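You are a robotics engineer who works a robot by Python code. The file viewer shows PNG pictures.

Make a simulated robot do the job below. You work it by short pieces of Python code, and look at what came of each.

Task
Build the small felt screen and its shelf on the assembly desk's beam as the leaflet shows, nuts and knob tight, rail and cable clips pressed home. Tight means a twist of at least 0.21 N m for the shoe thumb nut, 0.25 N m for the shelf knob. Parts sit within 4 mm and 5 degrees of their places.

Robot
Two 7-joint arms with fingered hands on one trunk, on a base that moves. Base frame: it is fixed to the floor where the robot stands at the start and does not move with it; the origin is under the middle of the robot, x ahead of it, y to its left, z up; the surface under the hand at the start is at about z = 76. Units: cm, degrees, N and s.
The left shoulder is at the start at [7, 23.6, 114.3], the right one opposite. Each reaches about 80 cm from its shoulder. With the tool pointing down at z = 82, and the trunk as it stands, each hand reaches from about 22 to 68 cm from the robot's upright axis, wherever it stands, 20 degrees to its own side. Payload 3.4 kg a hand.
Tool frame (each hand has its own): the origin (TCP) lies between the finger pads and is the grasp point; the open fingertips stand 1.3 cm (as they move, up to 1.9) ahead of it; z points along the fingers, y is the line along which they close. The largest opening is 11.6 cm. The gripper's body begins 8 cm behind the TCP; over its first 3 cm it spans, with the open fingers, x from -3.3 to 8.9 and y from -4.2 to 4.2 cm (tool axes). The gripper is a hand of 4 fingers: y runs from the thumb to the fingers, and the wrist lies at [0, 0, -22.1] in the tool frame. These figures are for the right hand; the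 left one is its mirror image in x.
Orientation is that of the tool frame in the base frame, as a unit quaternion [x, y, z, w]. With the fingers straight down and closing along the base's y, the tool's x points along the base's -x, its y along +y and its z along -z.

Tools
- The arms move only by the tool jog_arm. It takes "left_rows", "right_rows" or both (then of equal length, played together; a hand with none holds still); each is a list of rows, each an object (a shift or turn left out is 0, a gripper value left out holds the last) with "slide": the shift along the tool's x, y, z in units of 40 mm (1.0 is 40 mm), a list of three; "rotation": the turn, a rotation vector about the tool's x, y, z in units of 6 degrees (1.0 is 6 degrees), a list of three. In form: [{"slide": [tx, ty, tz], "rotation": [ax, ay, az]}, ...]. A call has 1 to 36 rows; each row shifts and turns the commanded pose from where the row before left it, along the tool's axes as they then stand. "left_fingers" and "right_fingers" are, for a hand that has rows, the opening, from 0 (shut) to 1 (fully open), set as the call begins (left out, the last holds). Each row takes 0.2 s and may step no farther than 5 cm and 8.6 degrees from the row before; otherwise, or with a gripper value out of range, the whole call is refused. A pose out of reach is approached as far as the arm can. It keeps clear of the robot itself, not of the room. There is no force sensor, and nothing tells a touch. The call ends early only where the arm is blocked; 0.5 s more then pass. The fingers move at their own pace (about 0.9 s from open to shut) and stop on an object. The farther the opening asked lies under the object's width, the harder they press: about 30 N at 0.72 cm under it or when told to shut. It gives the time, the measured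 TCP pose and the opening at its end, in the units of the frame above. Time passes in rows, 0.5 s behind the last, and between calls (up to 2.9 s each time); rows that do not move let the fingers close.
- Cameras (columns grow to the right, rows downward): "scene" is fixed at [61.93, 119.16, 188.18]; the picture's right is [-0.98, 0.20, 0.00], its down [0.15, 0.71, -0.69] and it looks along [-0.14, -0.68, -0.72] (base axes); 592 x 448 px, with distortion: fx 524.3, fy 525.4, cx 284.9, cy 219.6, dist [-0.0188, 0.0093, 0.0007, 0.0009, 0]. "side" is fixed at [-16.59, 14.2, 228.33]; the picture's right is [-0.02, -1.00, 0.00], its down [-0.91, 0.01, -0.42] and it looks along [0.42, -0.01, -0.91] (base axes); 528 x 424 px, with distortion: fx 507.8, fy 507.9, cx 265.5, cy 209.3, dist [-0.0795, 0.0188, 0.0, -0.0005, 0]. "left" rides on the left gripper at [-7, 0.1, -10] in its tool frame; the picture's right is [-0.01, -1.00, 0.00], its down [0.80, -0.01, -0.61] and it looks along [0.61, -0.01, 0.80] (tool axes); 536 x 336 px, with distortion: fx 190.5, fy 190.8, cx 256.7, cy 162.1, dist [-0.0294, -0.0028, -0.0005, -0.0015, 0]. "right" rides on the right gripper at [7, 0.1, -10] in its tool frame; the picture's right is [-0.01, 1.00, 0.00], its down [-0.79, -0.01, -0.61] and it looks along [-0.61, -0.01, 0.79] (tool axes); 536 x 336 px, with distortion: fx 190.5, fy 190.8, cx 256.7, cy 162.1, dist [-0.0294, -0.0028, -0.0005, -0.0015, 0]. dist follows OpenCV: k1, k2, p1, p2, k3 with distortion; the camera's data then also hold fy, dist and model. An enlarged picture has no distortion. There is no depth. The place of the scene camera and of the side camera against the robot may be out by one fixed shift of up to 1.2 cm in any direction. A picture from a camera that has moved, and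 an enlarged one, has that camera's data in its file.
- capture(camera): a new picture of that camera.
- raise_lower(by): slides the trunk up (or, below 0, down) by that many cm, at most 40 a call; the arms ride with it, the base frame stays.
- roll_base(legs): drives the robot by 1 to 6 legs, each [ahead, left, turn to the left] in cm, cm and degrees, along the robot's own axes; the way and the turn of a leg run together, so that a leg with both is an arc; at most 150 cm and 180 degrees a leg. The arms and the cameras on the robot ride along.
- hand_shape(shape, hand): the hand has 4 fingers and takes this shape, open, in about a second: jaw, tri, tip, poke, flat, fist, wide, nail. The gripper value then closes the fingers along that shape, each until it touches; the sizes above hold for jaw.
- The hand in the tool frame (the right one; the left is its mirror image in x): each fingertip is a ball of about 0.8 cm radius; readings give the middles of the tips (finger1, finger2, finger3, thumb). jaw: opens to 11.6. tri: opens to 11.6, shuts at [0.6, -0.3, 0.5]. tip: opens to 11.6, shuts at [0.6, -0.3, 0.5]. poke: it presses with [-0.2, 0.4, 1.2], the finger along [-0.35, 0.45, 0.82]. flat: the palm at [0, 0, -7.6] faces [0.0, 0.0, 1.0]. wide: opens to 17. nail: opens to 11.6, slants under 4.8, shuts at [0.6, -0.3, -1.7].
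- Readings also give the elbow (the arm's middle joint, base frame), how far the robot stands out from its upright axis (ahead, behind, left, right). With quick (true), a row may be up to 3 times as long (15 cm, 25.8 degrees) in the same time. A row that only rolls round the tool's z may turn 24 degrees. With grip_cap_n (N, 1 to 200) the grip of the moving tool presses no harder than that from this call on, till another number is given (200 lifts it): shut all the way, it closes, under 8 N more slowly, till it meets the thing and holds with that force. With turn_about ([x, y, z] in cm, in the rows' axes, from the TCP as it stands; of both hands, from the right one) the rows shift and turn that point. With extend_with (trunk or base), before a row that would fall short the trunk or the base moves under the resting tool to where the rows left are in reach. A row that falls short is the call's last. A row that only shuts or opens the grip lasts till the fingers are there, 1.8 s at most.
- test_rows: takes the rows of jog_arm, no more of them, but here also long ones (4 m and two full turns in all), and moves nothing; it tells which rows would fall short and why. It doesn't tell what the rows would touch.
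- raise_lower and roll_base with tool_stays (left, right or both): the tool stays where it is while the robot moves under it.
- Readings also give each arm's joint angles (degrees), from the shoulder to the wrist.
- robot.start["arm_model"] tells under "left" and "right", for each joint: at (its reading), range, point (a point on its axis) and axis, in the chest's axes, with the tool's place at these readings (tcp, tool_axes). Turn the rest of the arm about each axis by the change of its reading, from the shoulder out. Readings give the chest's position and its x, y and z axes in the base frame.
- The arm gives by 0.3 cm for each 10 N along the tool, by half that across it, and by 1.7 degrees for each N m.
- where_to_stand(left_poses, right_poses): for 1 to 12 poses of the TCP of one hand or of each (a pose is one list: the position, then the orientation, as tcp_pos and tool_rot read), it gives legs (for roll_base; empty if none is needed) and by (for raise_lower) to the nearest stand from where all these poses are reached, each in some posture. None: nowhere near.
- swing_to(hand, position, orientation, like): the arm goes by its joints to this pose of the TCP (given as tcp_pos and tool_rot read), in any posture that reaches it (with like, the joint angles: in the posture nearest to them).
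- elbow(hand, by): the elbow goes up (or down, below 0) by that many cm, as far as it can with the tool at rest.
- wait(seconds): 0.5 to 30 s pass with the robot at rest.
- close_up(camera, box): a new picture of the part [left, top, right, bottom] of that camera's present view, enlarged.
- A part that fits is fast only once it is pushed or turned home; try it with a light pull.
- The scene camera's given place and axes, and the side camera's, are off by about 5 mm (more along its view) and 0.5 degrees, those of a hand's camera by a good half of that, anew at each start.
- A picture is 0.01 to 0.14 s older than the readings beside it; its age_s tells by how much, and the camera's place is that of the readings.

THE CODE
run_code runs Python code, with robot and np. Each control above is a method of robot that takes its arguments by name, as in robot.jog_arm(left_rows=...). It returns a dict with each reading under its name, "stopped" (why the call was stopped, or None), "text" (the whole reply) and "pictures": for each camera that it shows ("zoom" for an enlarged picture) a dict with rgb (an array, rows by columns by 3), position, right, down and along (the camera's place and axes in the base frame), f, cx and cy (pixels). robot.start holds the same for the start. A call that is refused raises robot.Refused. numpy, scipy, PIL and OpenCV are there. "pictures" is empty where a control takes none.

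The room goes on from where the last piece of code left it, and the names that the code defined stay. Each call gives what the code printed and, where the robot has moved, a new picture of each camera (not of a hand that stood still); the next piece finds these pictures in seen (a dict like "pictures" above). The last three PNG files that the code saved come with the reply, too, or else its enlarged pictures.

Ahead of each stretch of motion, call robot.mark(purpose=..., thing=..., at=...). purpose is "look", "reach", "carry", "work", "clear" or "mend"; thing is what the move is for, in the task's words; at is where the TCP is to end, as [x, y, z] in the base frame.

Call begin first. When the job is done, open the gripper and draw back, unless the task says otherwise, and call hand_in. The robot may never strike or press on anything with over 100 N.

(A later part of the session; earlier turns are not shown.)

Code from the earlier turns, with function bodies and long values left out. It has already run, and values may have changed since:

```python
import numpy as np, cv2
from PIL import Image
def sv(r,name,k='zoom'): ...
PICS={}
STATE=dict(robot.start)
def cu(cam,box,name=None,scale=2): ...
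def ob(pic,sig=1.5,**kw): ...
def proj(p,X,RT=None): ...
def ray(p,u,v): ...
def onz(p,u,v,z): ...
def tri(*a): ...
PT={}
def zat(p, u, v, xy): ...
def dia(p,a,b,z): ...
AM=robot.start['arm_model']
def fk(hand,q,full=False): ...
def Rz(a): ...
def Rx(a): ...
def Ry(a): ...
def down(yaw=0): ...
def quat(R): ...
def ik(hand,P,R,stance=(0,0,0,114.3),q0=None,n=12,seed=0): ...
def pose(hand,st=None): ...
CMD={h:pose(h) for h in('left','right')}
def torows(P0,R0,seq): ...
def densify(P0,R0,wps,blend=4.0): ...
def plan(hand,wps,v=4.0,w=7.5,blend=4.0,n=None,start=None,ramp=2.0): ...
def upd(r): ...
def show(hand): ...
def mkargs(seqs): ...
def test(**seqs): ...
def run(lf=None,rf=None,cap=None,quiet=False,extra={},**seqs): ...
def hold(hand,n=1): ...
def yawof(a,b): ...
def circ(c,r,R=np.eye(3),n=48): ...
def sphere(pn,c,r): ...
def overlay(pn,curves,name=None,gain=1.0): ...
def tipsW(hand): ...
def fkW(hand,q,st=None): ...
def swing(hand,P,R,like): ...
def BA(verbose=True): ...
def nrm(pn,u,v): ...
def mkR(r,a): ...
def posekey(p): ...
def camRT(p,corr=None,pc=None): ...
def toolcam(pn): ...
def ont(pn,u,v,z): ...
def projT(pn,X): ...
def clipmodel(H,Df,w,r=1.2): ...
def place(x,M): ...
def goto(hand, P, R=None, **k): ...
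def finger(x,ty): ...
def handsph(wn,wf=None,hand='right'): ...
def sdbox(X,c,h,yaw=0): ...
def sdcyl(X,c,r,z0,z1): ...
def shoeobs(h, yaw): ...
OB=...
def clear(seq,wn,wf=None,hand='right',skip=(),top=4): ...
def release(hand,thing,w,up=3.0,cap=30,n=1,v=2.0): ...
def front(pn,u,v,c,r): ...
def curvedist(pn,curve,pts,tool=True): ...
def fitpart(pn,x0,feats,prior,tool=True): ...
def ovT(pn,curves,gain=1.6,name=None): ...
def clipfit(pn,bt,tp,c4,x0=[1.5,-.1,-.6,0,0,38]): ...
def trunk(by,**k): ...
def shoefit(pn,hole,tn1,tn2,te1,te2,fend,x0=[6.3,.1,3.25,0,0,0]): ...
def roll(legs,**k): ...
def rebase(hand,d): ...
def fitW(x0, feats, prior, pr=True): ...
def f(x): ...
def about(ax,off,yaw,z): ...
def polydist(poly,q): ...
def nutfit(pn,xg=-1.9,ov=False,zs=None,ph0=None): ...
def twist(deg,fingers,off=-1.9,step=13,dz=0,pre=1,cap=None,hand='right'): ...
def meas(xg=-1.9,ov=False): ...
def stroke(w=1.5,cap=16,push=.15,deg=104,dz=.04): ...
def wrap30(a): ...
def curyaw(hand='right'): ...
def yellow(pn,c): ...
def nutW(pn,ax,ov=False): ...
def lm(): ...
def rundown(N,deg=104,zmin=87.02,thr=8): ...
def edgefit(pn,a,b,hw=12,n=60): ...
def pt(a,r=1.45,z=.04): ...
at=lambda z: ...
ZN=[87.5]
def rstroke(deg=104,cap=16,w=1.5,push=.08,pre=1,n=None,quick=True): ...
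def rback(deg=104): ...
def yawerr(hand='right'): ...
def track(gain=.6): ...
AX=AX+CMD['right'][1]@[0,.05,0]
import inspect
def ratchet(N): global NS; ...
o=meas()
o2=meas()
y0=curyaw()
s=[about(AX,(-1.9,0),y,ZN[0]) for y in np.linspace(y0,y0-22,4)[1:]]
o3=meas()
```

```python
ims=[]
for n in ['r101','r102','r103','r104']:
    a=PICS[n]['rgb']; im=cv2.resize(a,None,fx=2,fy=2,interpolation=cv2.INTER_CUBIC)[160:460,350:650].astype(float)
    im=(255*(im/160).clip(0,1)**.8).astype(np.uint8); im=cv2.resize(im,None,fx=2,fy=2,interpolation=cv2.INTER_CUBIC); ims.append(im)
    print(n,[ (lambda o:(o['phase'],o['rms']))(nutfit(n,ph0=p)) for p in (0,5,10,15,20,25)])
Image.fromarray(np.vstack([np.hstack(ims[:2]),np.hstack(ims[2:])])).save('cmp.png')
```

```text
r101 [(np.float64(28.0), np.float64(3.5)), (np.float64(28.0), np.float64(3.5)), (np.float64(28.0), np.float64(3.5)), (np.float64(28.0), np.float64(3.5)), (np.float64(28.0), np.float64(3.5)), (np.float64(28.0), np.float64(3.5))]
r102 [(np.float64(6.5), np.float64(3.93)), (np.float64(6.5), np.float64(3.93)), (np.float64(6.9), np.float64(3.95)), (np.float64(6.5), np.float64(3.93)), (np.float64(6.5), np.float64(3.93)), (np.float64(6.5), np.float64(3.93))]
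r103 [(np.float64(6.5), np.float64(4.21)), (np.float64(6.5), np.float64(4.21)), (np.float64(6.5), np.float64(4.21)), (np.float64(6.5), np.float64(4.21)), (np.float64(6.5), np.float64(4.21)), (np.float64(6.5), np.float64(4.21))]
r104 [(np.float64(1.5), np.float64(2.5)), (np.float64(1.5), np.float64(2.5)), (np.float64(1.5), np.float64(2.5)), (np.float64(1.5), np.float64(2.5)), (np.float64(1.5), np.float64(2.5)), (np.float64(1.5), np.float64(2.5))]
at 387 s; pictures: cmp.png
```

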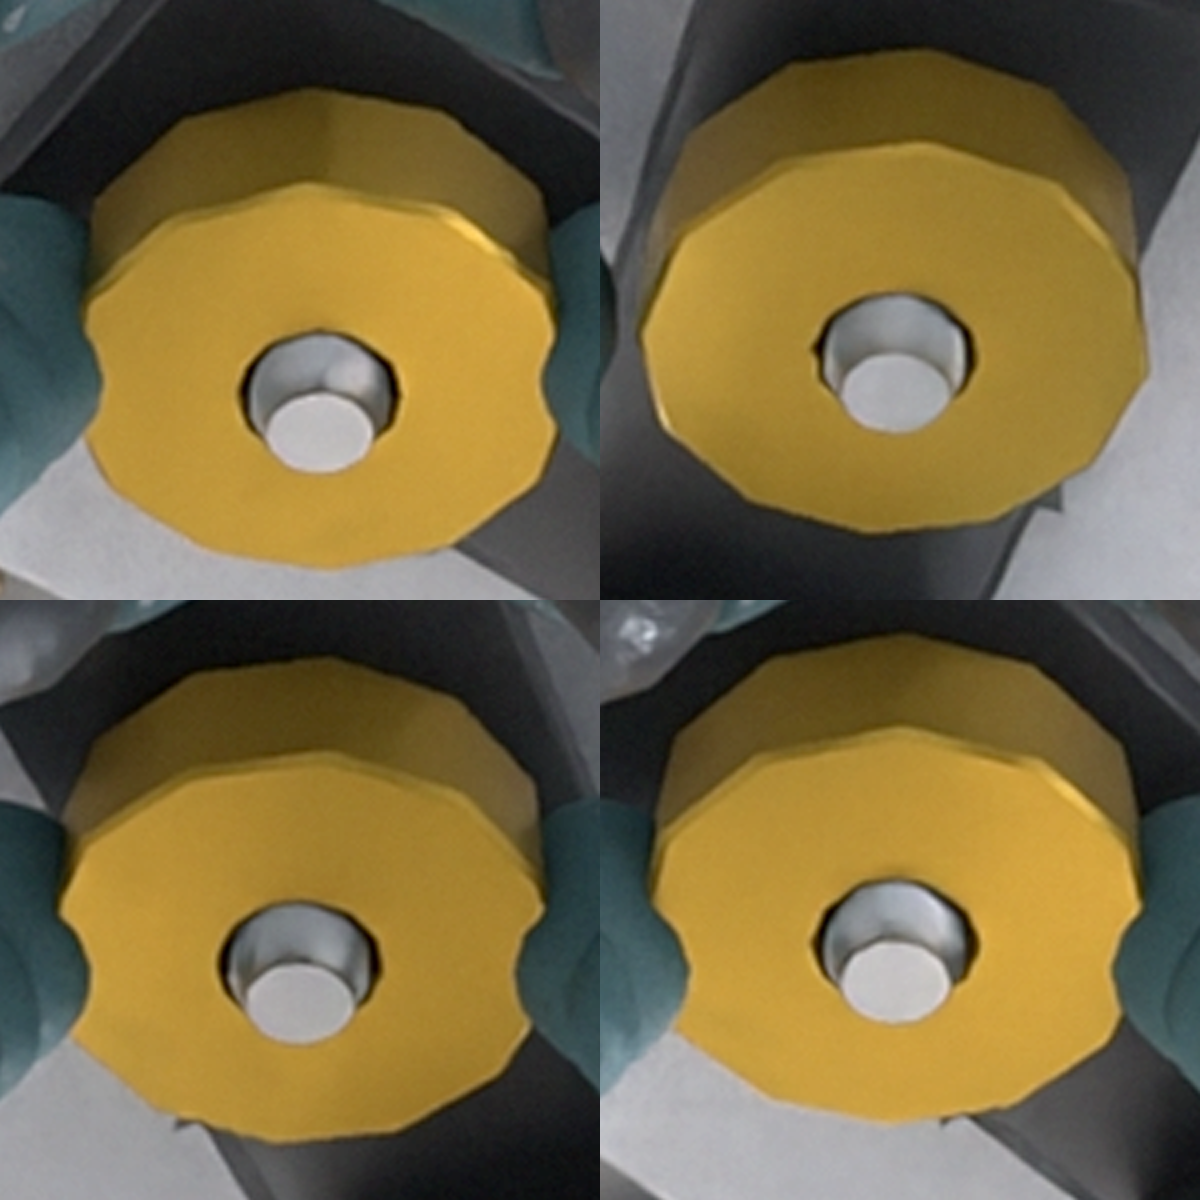

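```python
L=[n for n in PICS if n[0]=='r' and n[1:].isdigit() and 'tcp' in PICS[n] and PICS[n]['tcp'][1]>20 and PICS[n]['tcp'][2]<88]
L=sorted(L,key=lambda s:int(s[1:])); print(L[-8:])
from scipy.spatial.transform import Rotation as Rot
def yawR(R): return np.degrees(np.arctan2(-R[1,0],-R[0,0]))
for n in L[-8:]+['r98','r99','r100','r101','r102','r103','r104']:
    p=PICS[n]; R=Rot.from_quat(p['rot']).as_matrix()
    try: o=nutfit(n,zs=p['tcp'][2]-87.38)
    except Exception as e: o=e
    print(n,p['tcp'],'yaw %.2f'%yawR(R),o)
ims=[]
for n in L[-3:]+['r102']:
    a=PICS[n]['rgb']; im=cv2.resize(a,None,fx=2,fy=2,interpolation=cv2.INTER_CUBIC)[160:460,350:650].astype(float)
    im=(255*(im/160).clip(0,1)**.8).astype(np.uint8); im=cv2.resize(im,None,fx=2,fy=2,interpolation=cv2.INTER_CUBIC); ims.append(im)
Image.fromarray(np.vstack([np.hstack(ims[:2]),np.hstack(ims[2:])])).save('cmp.png')
```

```text
['r66', 'r67', 'r68', 'r69', 'r70', 'r71', 'r72', 'r73']
r66 [28.18 29.98 87.2 ] yaw -138.42 {'xy': array([-1.86,  0.06]), 'above': np.float64(-0.224), 'phase': np.float64(19.1), 'rms': np.float64(4.9), 'n': 618}
r67 [25.08 29.63 87.33] yaw -35.53 {'xy': array([-1.9 ,  0.03]), 'above': np.float64(-0.14), 'phase': np.float64(29.0), 'rms': np.float64(2.09), 'n': 730}
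r68 [28.19 29.83 87.27] yaw -137.80 {'xy': array([-1.81,  0.03]), 'above': np.float64(-0.221), 'phase': np.float64(5.5), 'rms': np.float64(4.03), 'n': 629}
r69 [25.14 29.68 87.35] yaw -35.53 {'xy': array([-1.87,  0.04]), 'above': np.float64(-0.085), 'phase': np.float64(18.3), 'rms': np.float64(1.47), 'n': 724}
r70 [28.12 29.78 87.16] yaw -137.80 {'xy': array([-1.79,  0.  ]), 'above': np.float64(-0.316), 'phase': np.float64(7.3), 'rms': np.float64(5.39), 'n': 660}
r71 [26.21 30.4  87.06] yaw -74.15 {'xy': array([-1.84,  0.06]), 'above': np.float64(-0.151), 'phase': np.float64(11.5), 'rms': np.float64(5.27), 'n': 737}
r72 [26.24 30.42 86.98] yaw -74.31 {'xy': array([-1.75,  0.  ]), 'above': np.float64(-0.081), 'phase': np.float64(11.6), 'rms': np.float64(5.37), 'n': 566}
r73 [27.53 30.31 87.01] yaw -111.19 {'xy': array([-1.71,  0.03]), 'above': np.float64(-0.13), 'phase': np.float64(25.5), 'rms': np.float64(4.41), 'n': 605}
r98 [ 29.44 -19.66  87.07] yaw 143.38 {'xy': array([-1.69, -0.11]), 'above': np.float64(-0.117), 'phase': np.float64(8.3), 'rms': np.float64(2.45), 'n': 749}
r99 [ 26.65 -19.7   87.05] yaw 39.26 {'xy': array([-1.77, -0.13]), 'above': np.float64(-0.149), 'phase': np.float64(1.5), 'rms': np.float64(3.19), 'n': 614}
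r100 [ 29.59 -19.65  86.94] yaw 143.53 {'xy': array([-1.69, -0.1 ]), 'above': np.float64(-0.249), 'phase': np.float64(17.0), 'rms': np.float64(2.12), 'n': 751}
r101 [ 26.47 -19.73  87.05] yaw 39.62 {'xy': array([-1.89, -0.1 ]), 'above': np.float64(-0.086), 'phase': np.float64(28.0), 'rms': np.float64(3.5), 'n': 610}
r102 [ 28.49 -20.21  87.21] yaw 109.54 {'xy': array([-1.74, -0.27]), 'above': np.float64(-0.086), 'phase': np.float64(6.5), 'rms': np.float64(3.93), 'n': 754}
r103 [ 27.26 -20.19  87.2 ] yaw 70.21 {'xy': array([-1.69, -0.21]), 'above': np.float64(0.046), 'phase': np.float64(6.5), 'rms': np.float64(4.21), 'n': 620}
r104 [ 26.89 -19.61  87.17] yaw 48.16 {'xy': array([-1.57, -0.24]), 'above': np.float64(-0.038), 'phase': np.float64(1.4), 'rms': np.float64(2.41), 'n': 591}
at 387 s; pictures: cmp.png
```

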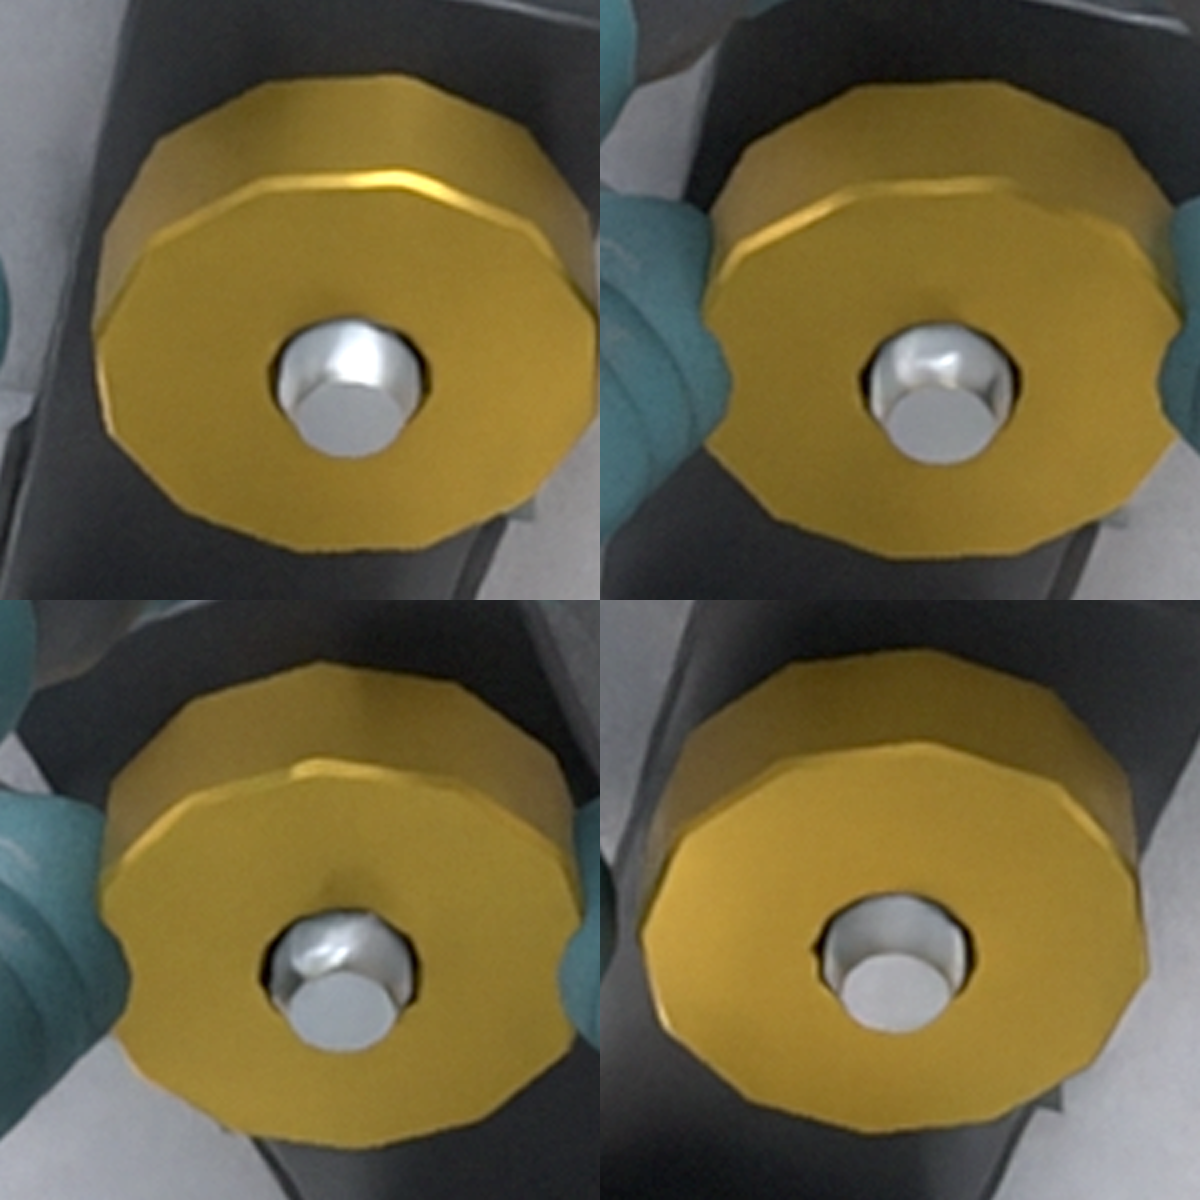

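```python
y0=curyaw()
rebase('right',[0.1,0.15,0])
s=[about(AX,(-1.9,0),y,ZN[0]) for y in np.linspace(y0,y0-10,3)[1:]]
r=run(right=s)
o4=meas(); print('slip',wrap30(o4['phase']-o3['phase']),curyaw())
```

```text
right t 390.4 P [ 26.67 -19.37  87.08] err [0.15 0.25 0.03] rot err(base) [-0.04  0.11  0.21] w 0.99 stopped None
   q [23.8, 102.4, -57.9, 140.9, -110.1, 60.4, 99.9] elbow [6.7, -36.84, 125.25] chest [0.44, 14.18, 121.36]
   tips [[1.91, 0.52, 0.31], [-1.93, 1.74, 0.35], [-1.91, -2.06, 0.42], [1.92, -0.39, 0.16]]
r105 {'xy': [-1.59, -0.17], 'above': -0.153, 'phase': 23.1, 'rms': 2.83, 'n': 600} err [0.15 0.25 0.03] yawerr 0.21 t 390.4 w 0.99
slip -8.399999999999999 37.60000000000001
at 390 s; pictures: scene, right, side, r105.png
```

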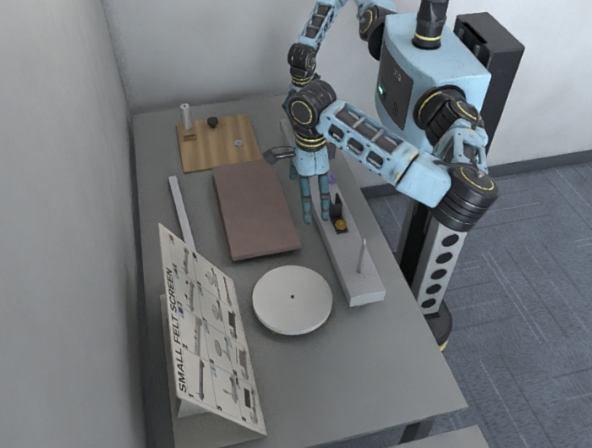

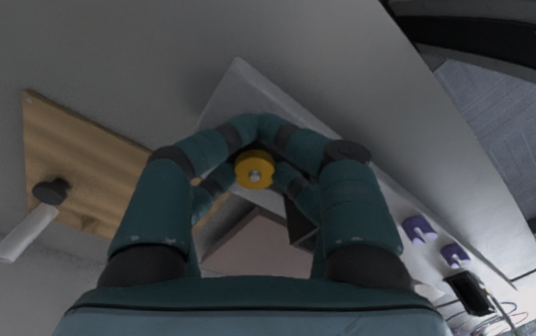

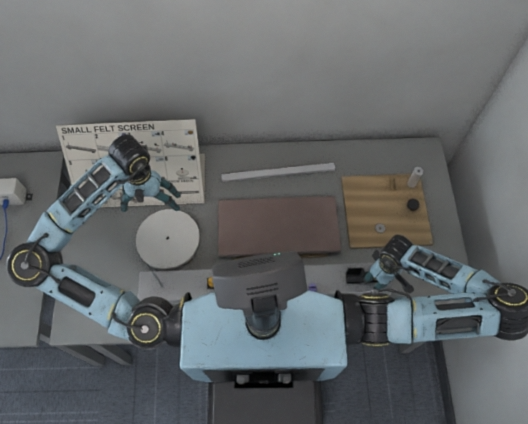

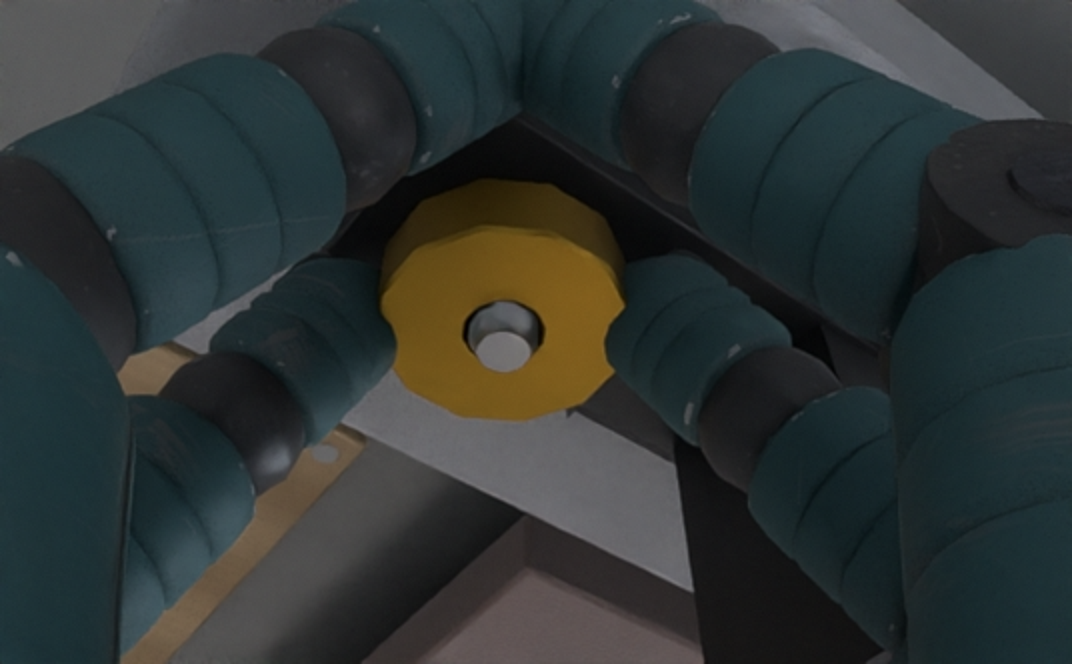

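```python
cu('side',[50,115,210,215],'lf_a',scale=2)
cu('side',[335,155,445,255],'tray_a')
cu('scene',[165,95,265,180],'tray_b')
print({k:np.round(v,2) for k,v in PT.items()})
print(list(PICS.keys()))
```

```text
{'bLF': array([30.58, 50.58, 84.92]), 'bLN': array([21.87, 50.36, 85.11]), 'bRF': array([ 32.63, -23.11,  85.1 ]), 'bRN': array([ 23.86, -23.38,  85.06]), 'disc': array([43.39, 44.09, 80.06]), 'knob': array([ 54.31, -35.2 ,  79.61]), 'nut1': array([ 51.87, -17.62,  78.32]), 'nut2': array([ 54.16, -29.37,  78.36]), 'pin1': array([24.6 ,  0.01, 85.81]), 'pin2': array([24.32,  9.97, 85.84]), 'post': array([ 63.14, -36.48,  85.83]), 'rod': array([26.45, 43.6 , 97.31]), 'rodb': array([26.39, 43.64, 85.09]), 'sA': array([ 41.98, -39.76,  76.92]), 'sB': array([ 41.31, -14.38,  76.94]), 'sC': array([ 65.7 , -13.66,  76.9 ]), 'sh1': array([ 45.56, -30.32,  77.47]), 'sh2': array([ 61.37, -19.27,  77.48]), 'studR': array([ 28.11, -18.53,  87.41]), 'washer': array([ 46.99, -23.93,  77.12]), 'pLF': array([56.23, 28.2 , 80.2 ]), 'pLN': array([37.47, 27.66, 80.35]), 'pRF': array([57.3 , -9.52, 80.04]), 'pRN': array([ 38.47, -10.05,  80.1 ]), 'clip1': array([ 43.08, -19.15,  78.7 ]), 'clip2': array([ 56.56, -23.78,  78.76]), 'studL': array([26.81, 28.65, 87.35]), 's2FL': array([ 59.68, -17.62,  77.2 ]), 's2FR': array([ 62.82, -17.4 ,  77.36]), 's2TE1': array([ 60.59, -27.8 ,  82.09]), 's2TE2': array([ 63.46, -27.64,  81.98]), 's2TN1': array([ 60.25, -23.35,  82.14]), 's2TN2': array([ 63.1 , -23.18,  82.12])}
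['r0_beamR', 'r0_beamM', 'l0_beamR', 'l0_beamM', 'l0_beamL', 'l0_tray', 'r0_tray', 's0_tray', 'c0_tray', 'c0_beamR', 'c0_beamL', 's0_beamL', 'c0_panel', 's0_panel', 'l0_panel', 'r0_panel', 's0_rail', 'c0_disc', 'c0_hand', 's0_hand', 'l0_hand', 'a', 'b', 'c', 'r1_a', 'r1_b', 'l1_beam', 's1_tray', 'c1_tray', 'r1_c', 'r1_f', 'c1_room', 'r2_a', 'r2_b', 'r3_a', 'r4_a', 'r5_a', 'r5_b', 'r6_a', 'r6_b', 'l6', 'r7_a', 'r7_b', 'r8_a', 'r8_b', 'r9_a', 'r10_a', 'c10', 'r11_a', 'r12_a', 'r13_a', 'r14_a', 'r15_a', 'r16_a', 'r17_a', 'r17_b', 'r18_a', 'r19_a', 'r20_a', 'r20_b', 'r21_a', 'r21_b', 'r22_a', 'r23_a', 'r24_a', 'r25_a', 'r25_b', 'r26_a', 'r26_b', 'r27_a', 'r28_a', 'r29_a', 'r30_a', 'l30', 'l30b', 'l31', 'r31_a', 'l32', 'r32_a', 'l33', 'r33_a', 'l34', 'r34_a', 'l35', 'r35_a', 'r36_a', 'l36', 'r37_a', 'r38_a', 'r41', 'r42', 'r43', 'l43', 'r44', 'r45', 'r46', 'r47', 'l47', 'r48', 'r49', 'r50', 'r51', 'r52', 'r53', 'r54', 'r55', 'r56', 'r57', 'r58', 'l58', 'r59', 'l59', 'r60', 'l60', 'r61', 'l61', 'r62', 'r63', 'l63', 'r64', 'r65', 'l65', 'r66', 'r67', 'l67', 'r68', 'r69', 'l69', 'r70', 'r71', 'r72', 'r73', 'l74', 'r75_a', 'r76_a', 'r77_a', 'l77', 'c77', 's77', 'r78_a', 'r79_a', 'r74', 'r75', 'r76', 'r77', 'r78', 'r79', 'r80', 'r81', 'r82', 'r83', 'r84', 'r85', 'r86', 'r87', 'r88', 'r89', 'r90', 'r91', 'r92', 'r93', 'r94', 'r95', 'r96', 'r97', 'r98', 'r99', 'r100', 'r101', 'r102', 'r103', 'r104', 'r105', 'lf_a', 'tray_a', 'tray_b']
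at 393 s; pictures: lf_a.png, tray_a.png, tray_b.png
```

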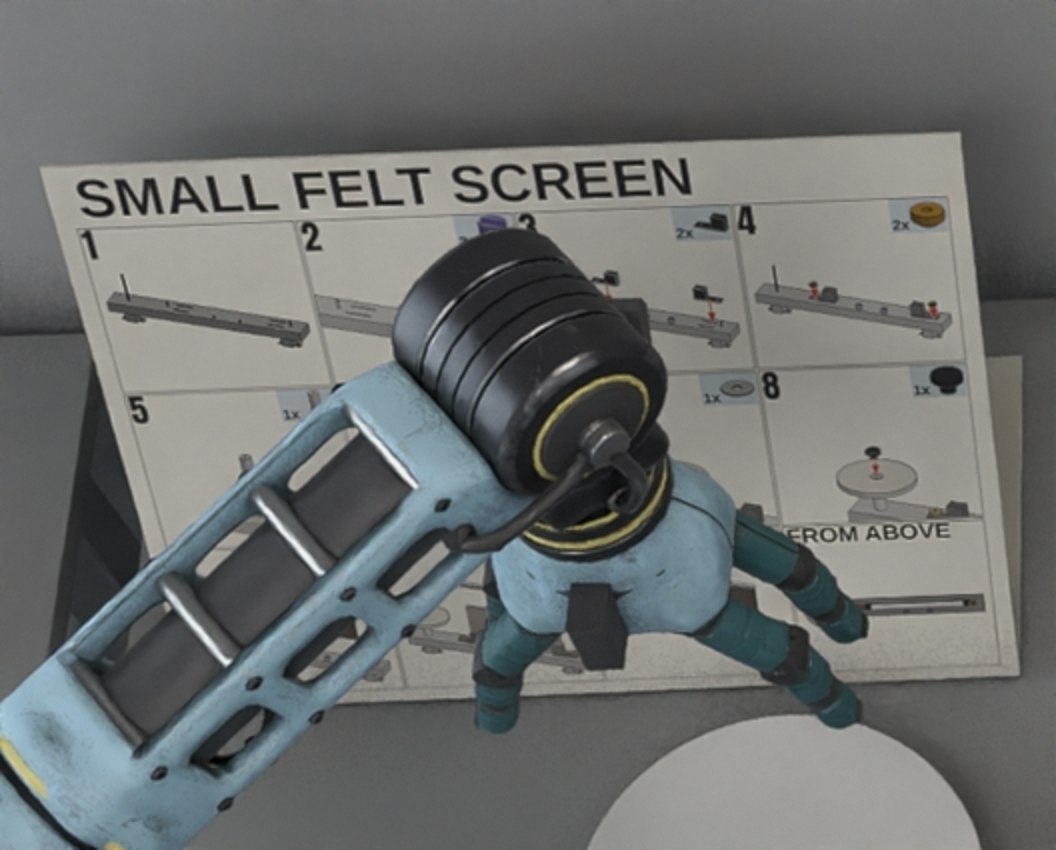

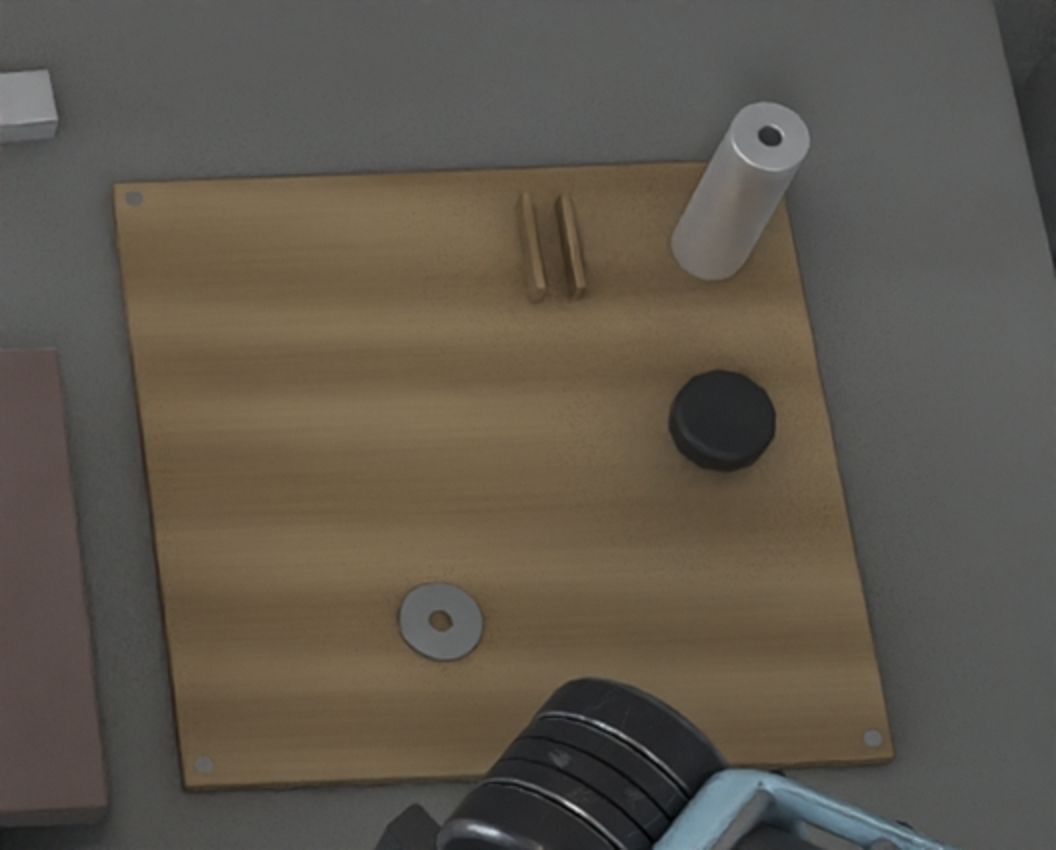

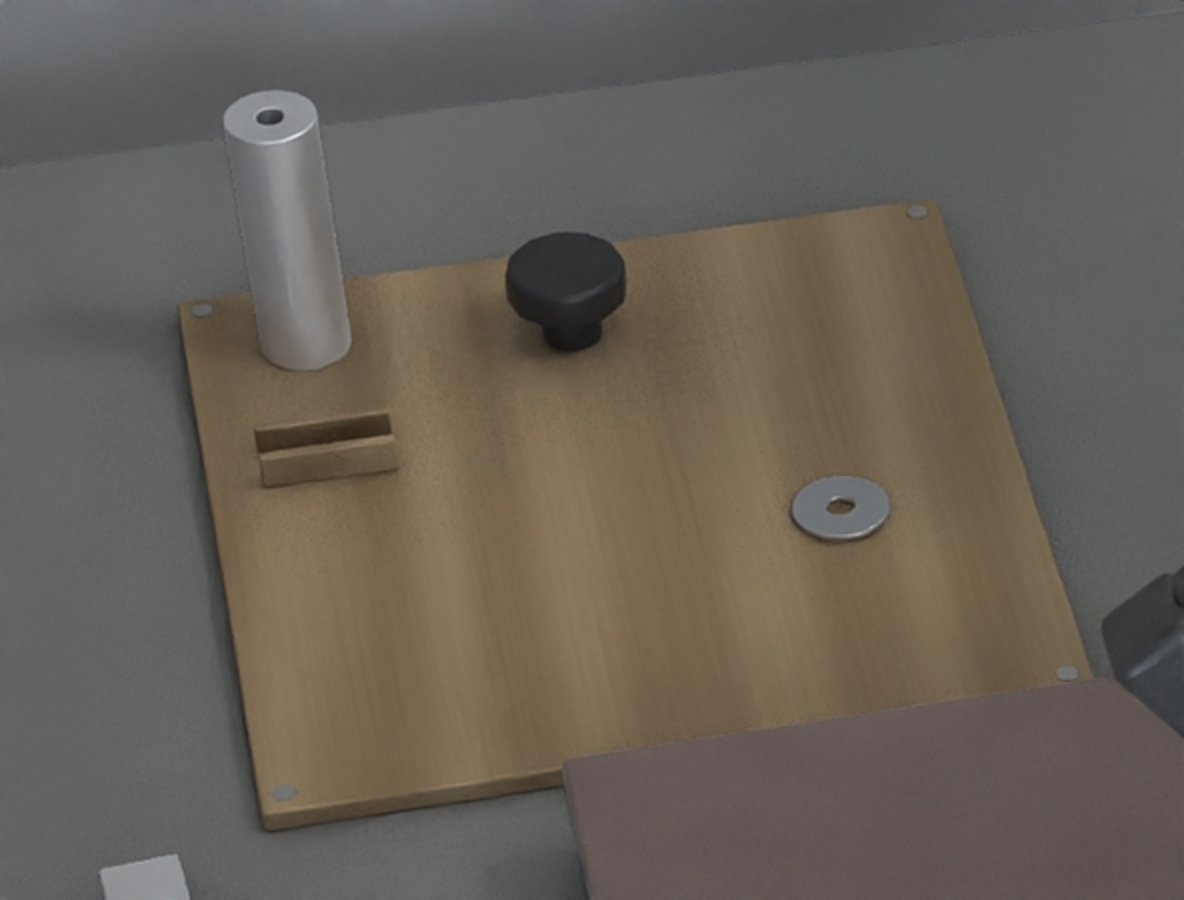

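```python
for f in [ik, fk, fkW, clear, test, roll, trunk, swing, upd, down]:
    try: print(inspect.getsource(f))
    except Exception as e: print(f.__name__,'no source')
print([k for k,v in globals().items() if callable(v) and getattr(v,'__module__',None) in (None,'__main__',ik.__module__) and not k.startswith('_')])
cu('scene',[330,0,592,448],'room_b',scale=1.5)
```

```text
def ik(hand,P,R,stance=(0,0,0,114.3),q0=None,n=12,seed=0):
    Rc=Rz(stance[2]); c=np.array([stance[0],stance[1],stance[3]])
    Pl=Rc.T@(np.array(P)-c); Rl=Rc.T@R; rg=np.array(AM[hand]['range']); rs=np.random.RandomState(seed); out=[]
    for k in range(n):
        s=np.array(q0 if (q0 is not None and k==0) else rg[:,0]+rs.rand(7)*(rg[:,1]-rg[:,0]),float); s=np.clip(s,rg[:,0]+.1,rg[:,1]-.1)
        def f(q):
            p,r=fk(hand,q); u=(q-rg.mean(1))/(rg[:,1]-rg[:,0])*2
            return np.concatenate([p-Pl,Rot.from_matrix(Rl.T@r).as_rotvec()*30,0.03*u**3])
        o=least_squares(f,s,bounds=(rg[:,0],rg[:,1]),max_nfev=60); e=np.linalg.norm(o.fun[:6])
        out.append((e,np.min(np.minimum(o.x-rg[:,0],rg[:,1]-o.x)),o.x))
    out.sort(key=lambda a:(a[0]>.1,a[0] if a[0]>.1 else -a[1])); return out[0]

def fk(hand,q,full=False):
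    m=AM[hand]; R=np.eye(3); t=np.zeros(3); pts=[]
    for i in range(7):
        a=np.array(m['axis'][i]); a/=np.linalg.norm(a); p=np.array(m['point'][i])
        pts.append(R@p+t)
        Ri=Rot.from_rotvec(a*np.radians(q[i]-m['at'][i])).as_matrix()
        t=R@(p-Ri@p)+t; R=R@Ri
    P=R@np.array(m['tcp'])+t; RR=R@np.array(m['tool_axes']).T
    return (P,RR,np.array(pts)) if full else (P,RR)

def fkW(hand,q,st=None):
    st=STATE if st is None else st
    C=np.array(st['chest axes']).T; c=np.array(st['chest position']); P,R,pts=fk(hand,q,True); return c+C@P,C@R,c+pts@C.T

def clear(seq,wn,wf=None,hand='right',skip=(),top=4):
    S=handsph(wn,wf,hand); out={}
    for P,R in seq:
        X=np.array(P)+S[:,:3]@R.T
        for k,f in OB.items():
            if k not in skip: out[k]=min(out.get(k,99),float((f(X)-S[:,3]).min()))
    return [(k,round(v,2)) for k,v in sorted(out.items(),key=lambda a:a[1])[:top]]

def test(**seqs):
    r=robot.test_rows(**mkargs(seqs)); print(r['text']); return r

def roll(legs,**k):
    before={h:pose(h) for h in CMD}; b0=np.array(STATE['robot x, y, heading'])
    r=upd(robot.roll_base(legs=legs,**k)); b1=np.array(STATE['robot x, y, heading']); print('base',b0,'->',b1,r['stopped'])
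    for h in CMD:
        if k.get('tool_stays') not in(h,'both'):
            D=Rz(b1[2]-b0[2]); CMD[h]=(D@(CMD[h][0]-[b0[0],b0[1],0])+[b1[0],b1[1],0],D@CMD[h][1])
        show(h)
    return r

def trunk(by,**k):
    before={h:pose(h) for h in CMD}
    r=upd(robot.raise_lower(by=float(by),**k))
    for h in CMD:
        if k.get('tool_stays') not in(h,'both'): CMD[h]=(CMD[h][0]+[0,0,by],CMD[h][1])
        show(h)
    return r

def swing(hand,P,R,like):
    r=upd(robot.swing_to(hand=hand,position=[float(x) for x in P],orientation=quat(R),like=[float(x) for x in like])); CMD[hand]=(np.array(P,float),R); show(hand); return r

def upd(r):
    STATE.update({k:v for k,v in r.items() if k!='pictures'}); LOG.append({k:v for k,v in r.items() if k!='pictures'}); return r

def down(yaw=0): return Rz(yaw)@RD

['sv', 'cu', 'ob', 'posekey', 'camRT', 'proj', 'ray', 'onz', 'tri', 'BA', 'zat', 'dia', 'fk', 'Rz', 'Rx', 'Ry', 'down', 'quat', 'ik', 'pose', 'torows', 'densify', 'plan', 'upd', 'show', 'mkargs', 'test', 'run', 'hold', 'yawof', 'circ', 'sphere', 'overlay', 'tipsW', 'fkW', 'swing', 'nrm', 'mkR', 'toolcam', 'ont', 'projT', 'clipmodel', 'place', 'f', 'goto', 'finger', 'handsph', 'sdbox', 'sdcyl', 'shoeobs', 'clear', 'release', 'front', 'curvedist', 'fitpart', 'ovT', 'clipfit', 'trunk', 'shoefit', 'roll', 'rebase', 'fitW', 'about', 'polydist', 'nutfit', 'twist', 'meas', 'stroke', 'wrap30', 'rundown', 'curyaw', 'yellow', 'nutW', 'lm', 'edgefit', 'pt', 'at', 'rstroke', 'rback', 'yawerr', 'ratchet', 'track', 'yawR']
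at 395 s; pictures: room_b.png
```

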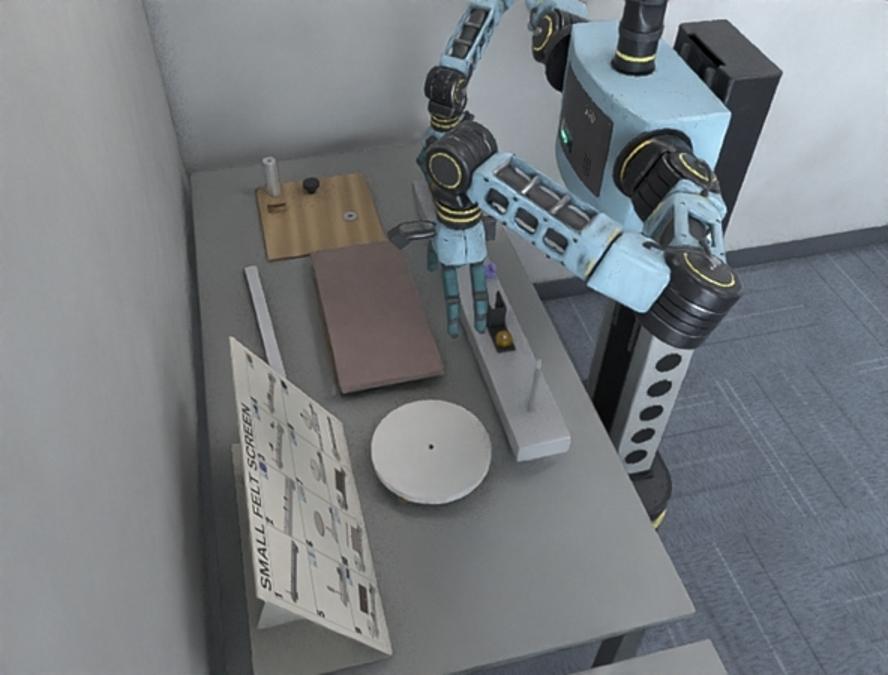

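```python
import time
def shoulder(hand,st): return np.array([st[0],st[1],st[3]])+Rz(st[2])@np.array(AM[hand]['point'][1])
def side(az,tilt,up=1):
    # tool z points along azimuth az, tilted down by tilt; tool y up (up=1) or down (up=-1)
    z=np.array([np.cos(np.radians(az))*np.cos(np.radians(tilt)),np.sin(np.radians(az))*np.cos(np.radians(tilt)),-np.sin(np.radians(tilt))])
    y=np.array([0,0,1.])-z*z[2]; y*=up/np.linalg.norm(y); return np.column_stack([np.cross(y,z),y,z])
RP={'post':(63.14,-36.5,84.5),'knob':(54.3,-35.3,79.3),'rodhi':(26.4,43.6,109),'rodlo':(26.4,43.6,93)}
t0=time.time()
for st in [(3,12,35,124),(3,12,45,124),(5,12,40,124),(5,10,45,126),(3,8,50,126),(7,15,30,124),(5,15,40,124),(0,10,55,126),(5,8,55,128)]:
    S=shoulder('right',st); print(st,'shoulder',S.round(1))
    for k,P in RP.items():
        e,m,q=ik('right',P,down(150+st[2]),st,q0=[85,48,-97,111,-97,80,0],n=3)
        print('    ',k,'d %.1f e %.2f m %.0f'%(np.linalg.norm(np.array(P)+[0,0,22.1]-S),e,m),q.round(0))
print(time.time()-t0)
```

```text
(3, 12, 35, 124) shoulder [ 22.   -3.3 124. ]
     post d 55.6 e 0.00 m 42 [   8.   89.  -56.   44.  -52.   58. -117.]
     knob d 50.8 e 0.00 m 49 [  19.   98.  -89.   69.  -36.   35. -119.]
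     rodhi d 47.7 e 0.00 m 16 [110.  -7. -97.  81. -69.  85.  25.]
     rodlo d 48.0 e 0.00 m 16 [  84.   -7. -100.   80.  -94.   80.   28.]
(3, 12, 45, 124) shoulder [ 24.4   0.2 124. ]
     post d 56.2 e 0.00 m 25 [  -3.   93.  -84.   40.   -5.   53. -147.]
     knob d 51.7 e 0.00 m 16 [  25.   99. -116.   66.    3.   33. -156.]
     rodhi d 44.0 e 0.00 m 30 [109.   7. -97.  93. -71.  85.  24.]
     rodlo d 44.4 e 0.00 m 29 [  87.    6. -102.   92.  -93.   77.   26.]
(5, 12, 40, 124) shoulder [ 25.3  -1.6 124. ]
     post d 54.4 e 0.00 m 42 [  28.   98.  -96.   52.  -31.   49. -130.]
     knob d 49.9 e 0.00 m 36 [  31.  103. -111.   73.  -21.   30. -136.]
     rodhi d 45.8 e 0.00 m 21 [110.  -2. -97.  87. -69.  84.  27.]
     rodlo d 46.1 e 0.00 m 20 [  85.   -3. -101.   86.  -94.   79.   30.]
(5, 10, 45, 126) shoulder [ 26.4  -1.8 126. ]
     post d 54.2 e 0.00 m 31 [  29.   98. -109.   53.  -15.   44. -141.]
     knob d 50.1 e 0.00 m 13 [  21.   99. -114.   72.    6.   27. -159.]
     rodhi d 45.7 e 0.00 m 24 [108.   1. -99.  88. -71.  83.  24.]
     rodlo d 46.7 e 0.00 m 23 [  82.    0. -101.   84.  -97.   78.   26.]
(3, 8, 50, 126) shoulder [ 25.3  -1.9 126. ]
     post d 54.8 e 0.00 m 19 [  19.   96. -111.   50.    2.   46. -153.]
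     knob d 50.6 e 0.00 m 9 [ 101.  132. -138.   70.  -83.   50. -121.]
     rodhi d 45.8 e 0.00 m 29 [ 112.    6. -105.   87.  -68.   80.   16.]
     rodlo d 46.8 e 0.00 m 29 [  83.    6. -101.   84.  -96.   78.   19.]
(7, 15, 30, 124) shoulder [ 24.6  -1.9 124. ]
     post d 54.6 e 0.00 m 49 [  12.   91.  -60.   51.  -54.   55. -112.]
     knob d 50.1 e 0.00 m 48 [  20.   99.  -88.   72.  -41.   34. -114.]
     rodhi d 46.1 e 0.00 m 12 [112. -11. -95.  86. -67.  83.  35.]
     rodlo d 46.4 e 0.00 m 11 [  79.  -12.  -97.   85. -100.   84.   38.]
(5, 15, 40, 124) shoulder [ 25.3   1.4 124. ]
     post d 56.3 e 0.00 m 33 [  -0.   92.  -76.   39.  -17.   54. -139.]
     knob d 52.0 e 0.00 m 25 [  28.   99. -114.   64.   -8.   34. -147.]
     rodhi d 42.8 e 0.00 m 27 [107.   4. -92.  96. -74.  87.  32.]
     rodlo d 43.2 e 0.00 m 25 [  85.    2. -101.   95.  -96.   80.   34.]
(0, 10, 55, 126) shoulder [ 23.1   2.1 126. ]
     post d 58.9 e 0.73 m 6 [ 143.  115. -141.   11.  -93.   70. -153.]
     knob d 54.6 e 0.73 m 0 [170.  93.  70.  54.  48.  43. 172.]
     rodhi d 41.9 e 0.00 m 37 [ 116.   19. -110.   99.  -66.   77.   12.]
     rodlo d 43.1 e 0.00 m 39 [  84.   20. -102.   96.  -97.   76.   17.]
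(5, 8, 55, 128) shoulder [ 28.1   0.1 128. ]
     post d 55.0 e 0.00 m 19 [ -47.   42.   68.   48. -119.   77. -139.]
     knob d 51.5 e 0.00 m 38 [ -21.   89.  -96.   66. -126.  -35.  -18.]
     rodhi d 43.6 e 0.00 m 34 [ 106.   12. -101.   94.  -75.   81.   19.]
     rodlo d 45.4 e 0.00 m 33 [  81.   10. -102.   88.  -99.   76.   20.]
22.89015483856201
at 395 s; pictures: none, as the robot has not moved
```

```python
p=robot.start['pictures']['scene']; im=cv2.resize(p['rgb'],None,fx=2,fy=2,interpolation=cv2.INTER_CUBIC); Image.fromarray(im).save('start_scene.png')
def boxc(lo,hi,T=np.eye(3),c=(0,0,0)):
    x0,y0,z0=lo;x1,y1,z1=hi
    v=np.array([[x0,y0,z0],[x1,y0,z0],[x1,y1,z0],[x0,y1,z0],[x0,y0,z0],[x0,y0,z1],[x1,y0,z1],[x1,y0,z0],[x1,y0,z1],[x1,y1,z1],[x1,y1,z0],[x1,y1,z1],[x0,y1,z1],[x0,y1,z0],[x0,y1,z1],[x0,y0,z1]],float)
    return v@T.T+c
c=np.array(STATE['chest position'])
overlay('room_b',[boxc((-6,-15,-22),(16,15,6),c=c)])
print(robot.start['stands out'])
```

```text
[50.7, 26.3, 30.8, 51.0]
at 395 s; pictures: start_scene.png, ov_room_b.png
```

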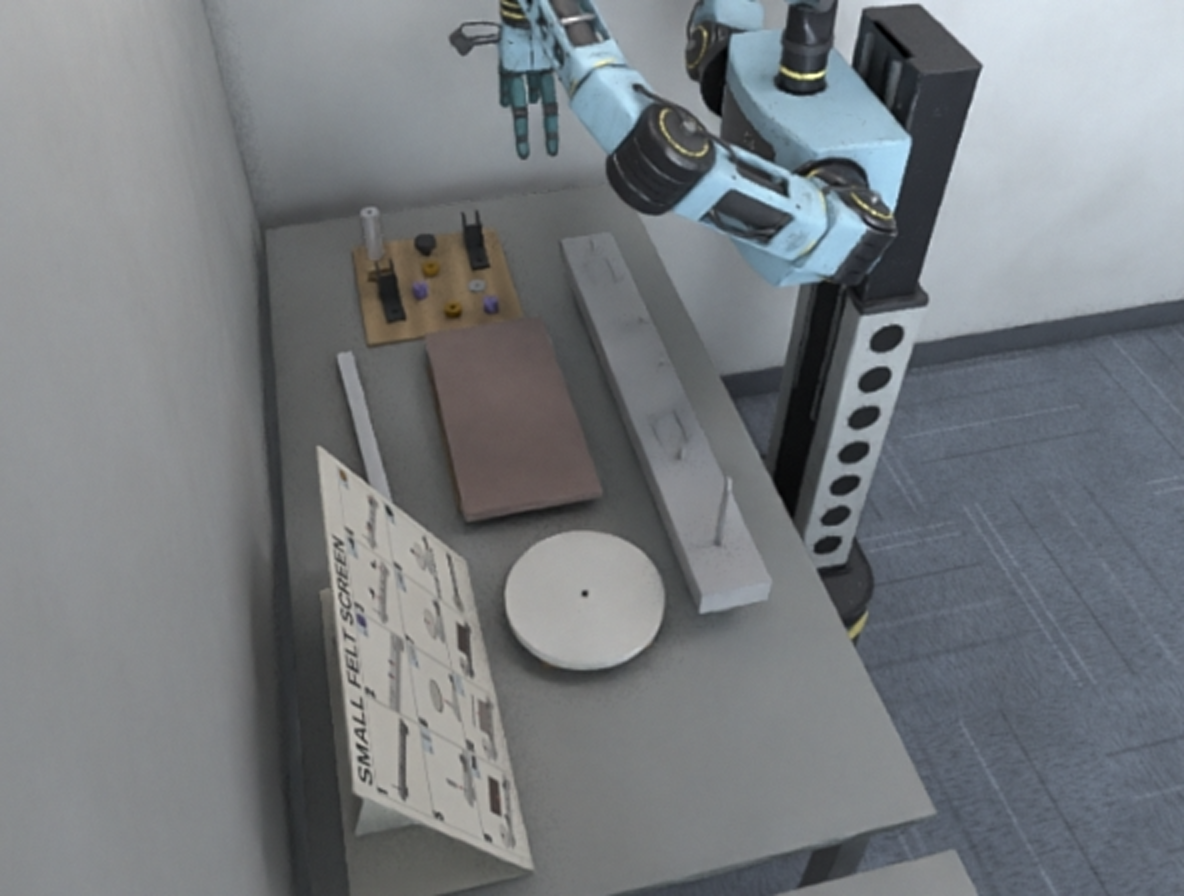

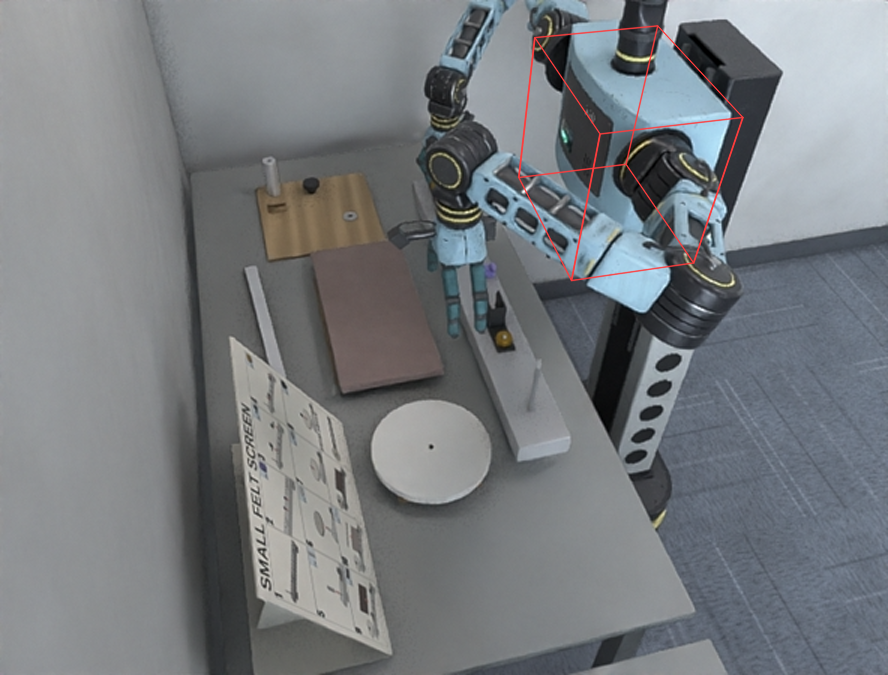

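```python
p0=dict(robot.start['pictures']['scene']); p0['cam']='scene'; p0['scale']=2; PICS['start_scene']=p0
def tri2(a,b,shift):
    A=np.zeros((3,3));bb=np.zeros(3)
    for (p,u,v),s in ((a,np.zeros(3)),(b,np.array(shift))):
        o,d=ray(p,u,v); o=o-s; M=np.eye(3)-np.outer(d,d); A+=M;bb+=M@o
    return np.linalg.solve(A,bb)
print(tri2(('start_scene',808,567),('room_b',613,478),(0.3,14.2,0)),tri2(('start_scene',846,563),('room_b',655,470),(0.3,14.2,0)))
def ony(p,u,v,y):
    o,d=ray(p,u,v); return o+d*(y-o[1])/d[1]
for y in (6,8,10,12): print(y,ony('start_scene',858,312,y),ony('start_scene',808,567,y),ony('start_scene',926,300,y),ony('start_scene',846,563,y), ony('start_scene',802,288,-y),ony('start_scene',769,460,-y))
print(onz('start_scene',933,812,76.1),onz('start_scene',607,188,76.1))
r=robot.where_to_stand(right_poses=[list(P)+quat(down(y)) for P,y in zip(RP.values(),(60,60,217,217))]); print(r['text'])
```

```text
[-4.45 15.47 34.78] [-13.13  15.77  34.9 ]
6 [-7.77  6.   86.27] [-11.4    6.    20.85] [-18.82   6.    86.81] [-19.62   6.    19.93] [-3.96 -6.   82.3 ] [-4.51 -6.   40.92]
8 [-6.53  8.   88.08] [-10.1    8.    23.81] [-17.39   8.    88.61] [-18.18   8.    22.91] [-5.01 -8.   80.61] [-5.57 -8.   38.57]
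10 [-5.3  10.   89.88] [-8.8  10.   26.78] [-15.96  10.    90.4 ] [-16.73  10.    25.89] [ -6.07 -10.    78.91] [ -6.64 -10.    36.21]
12 [-4.06 12.   91.69] [-7.51 12.   29.74] [-14.53  12.    92.2 ] [-15.29  12.    28.87] [ -7.12 -12.    77.22] [ -7.7  -12.    33.85]
[11.45 77.94 76.1 ] [ 17.88 -50.22  76.1 ]
legs: [[7.5, 0.0, 0.0], [0.0, 0.0, 30.0]]
by: 0.0
at 397 s; pictures: scene, side
```

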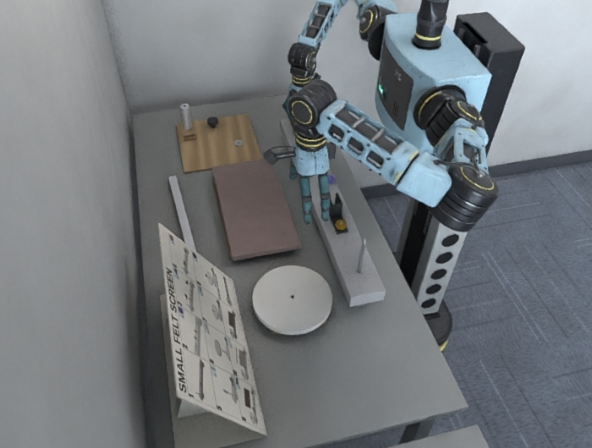

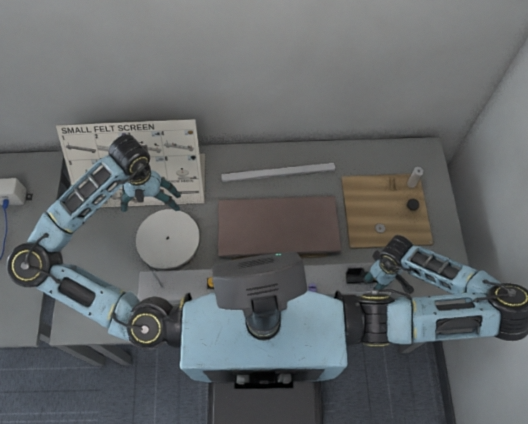

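```python
P,R=CMD['right']
s1=hold('right',1)+plan('right',[(P+[0,0,4.5],R)],v=2,ramp=1)
s2=plan('right',[(np.array([33,-23,95.]),down(42)),(np.array([48,-31,95.]),down(50))],start=s1[-1],blend=6)
test(right=s1+s2)
```

```text
right hand would fall short: row 5 (row 5: joint 4 at its end (1 is at the shoulder); short by 0.7 cm and 0.0 degrees; another posture of the arm reaches the last pose; with extend_with the robot looks for a place from which the rows are in reach)
right fingertips at the last pose, as now bent (base frame): [[46.2, -32.3, 94.7], [47.8, -28.6, 94.6], [50.7, -31.0, 94.6], [46.9, -32.9, 94.8]]
at 399 s; pictures: scene, side
```

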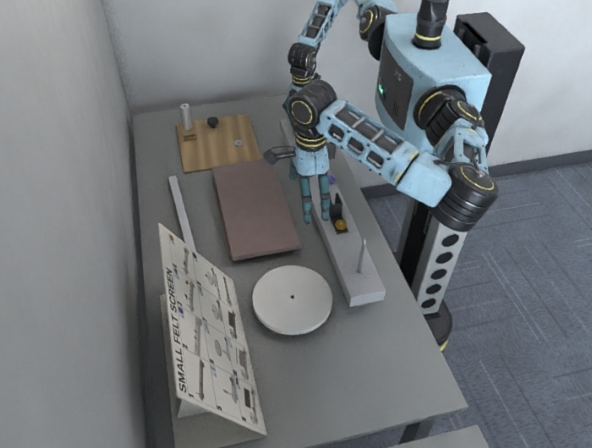

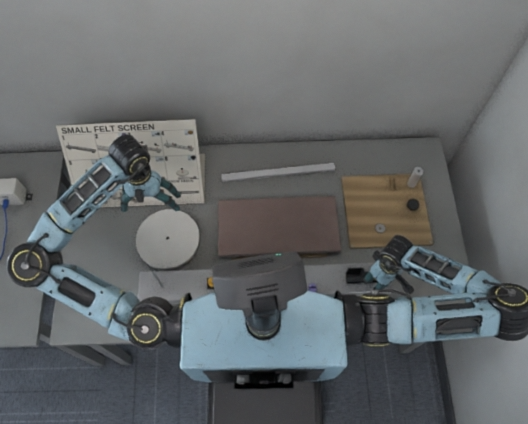

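```python
P,R=CMD['right']
OB['nut2']=lambda X: sdcyl(X,*([(28.11,-18.53),1.47,85.6,87.2])) if False else np.maximum(np.hypot(X[:,0]-28.11,X[:,1]+18.53)-1.47,X[:,2]-87.2)
s1=hold('right',2)+plan('right',[(P+[0,0,2.6],R),(np.array([33,-23.5,92.]),down(42)),(np.array([48,-31,95.]),down(50))],blend=1.5,v=3.5)
print(np.array([s[0] for s in s1]).round(1))
print(clear(s1[2:],3.9))
test(right=s1);
```

```text
[[ 26.5 -19.6  87. ]
 [ 26.5 -19.6  87. ]
 [ 26.5 -19.6  87.9]
 [ 27.5 -20.2  90. ]
 [ 30.3 -21.9  91. ]
 [ 33.1 -23.5  92. ]
 [ 36.1 -25.   92.6]
 [ 39.  -26.5  93.2]
 [ 42.  -28.   93.8]
 [ 45.  -29.5  94.4]
 [ 47.3 -30.6  94.9]
 [ 48.  -31.   95. ]]
[('sh2', 0.22), ('nut2', 0.37), ('studR', 1.44), ('beam', 1.57)]
every row is in reach
right fingertips at the last pose, as now bent (base frame): [[46.2, -32.3, 94.7], [47.8, -28.6, 94.6], [50.7, -31.0, 94.6], [46.9, -32.8, 94.8]]
at 401 s; pictures: scene, side
```

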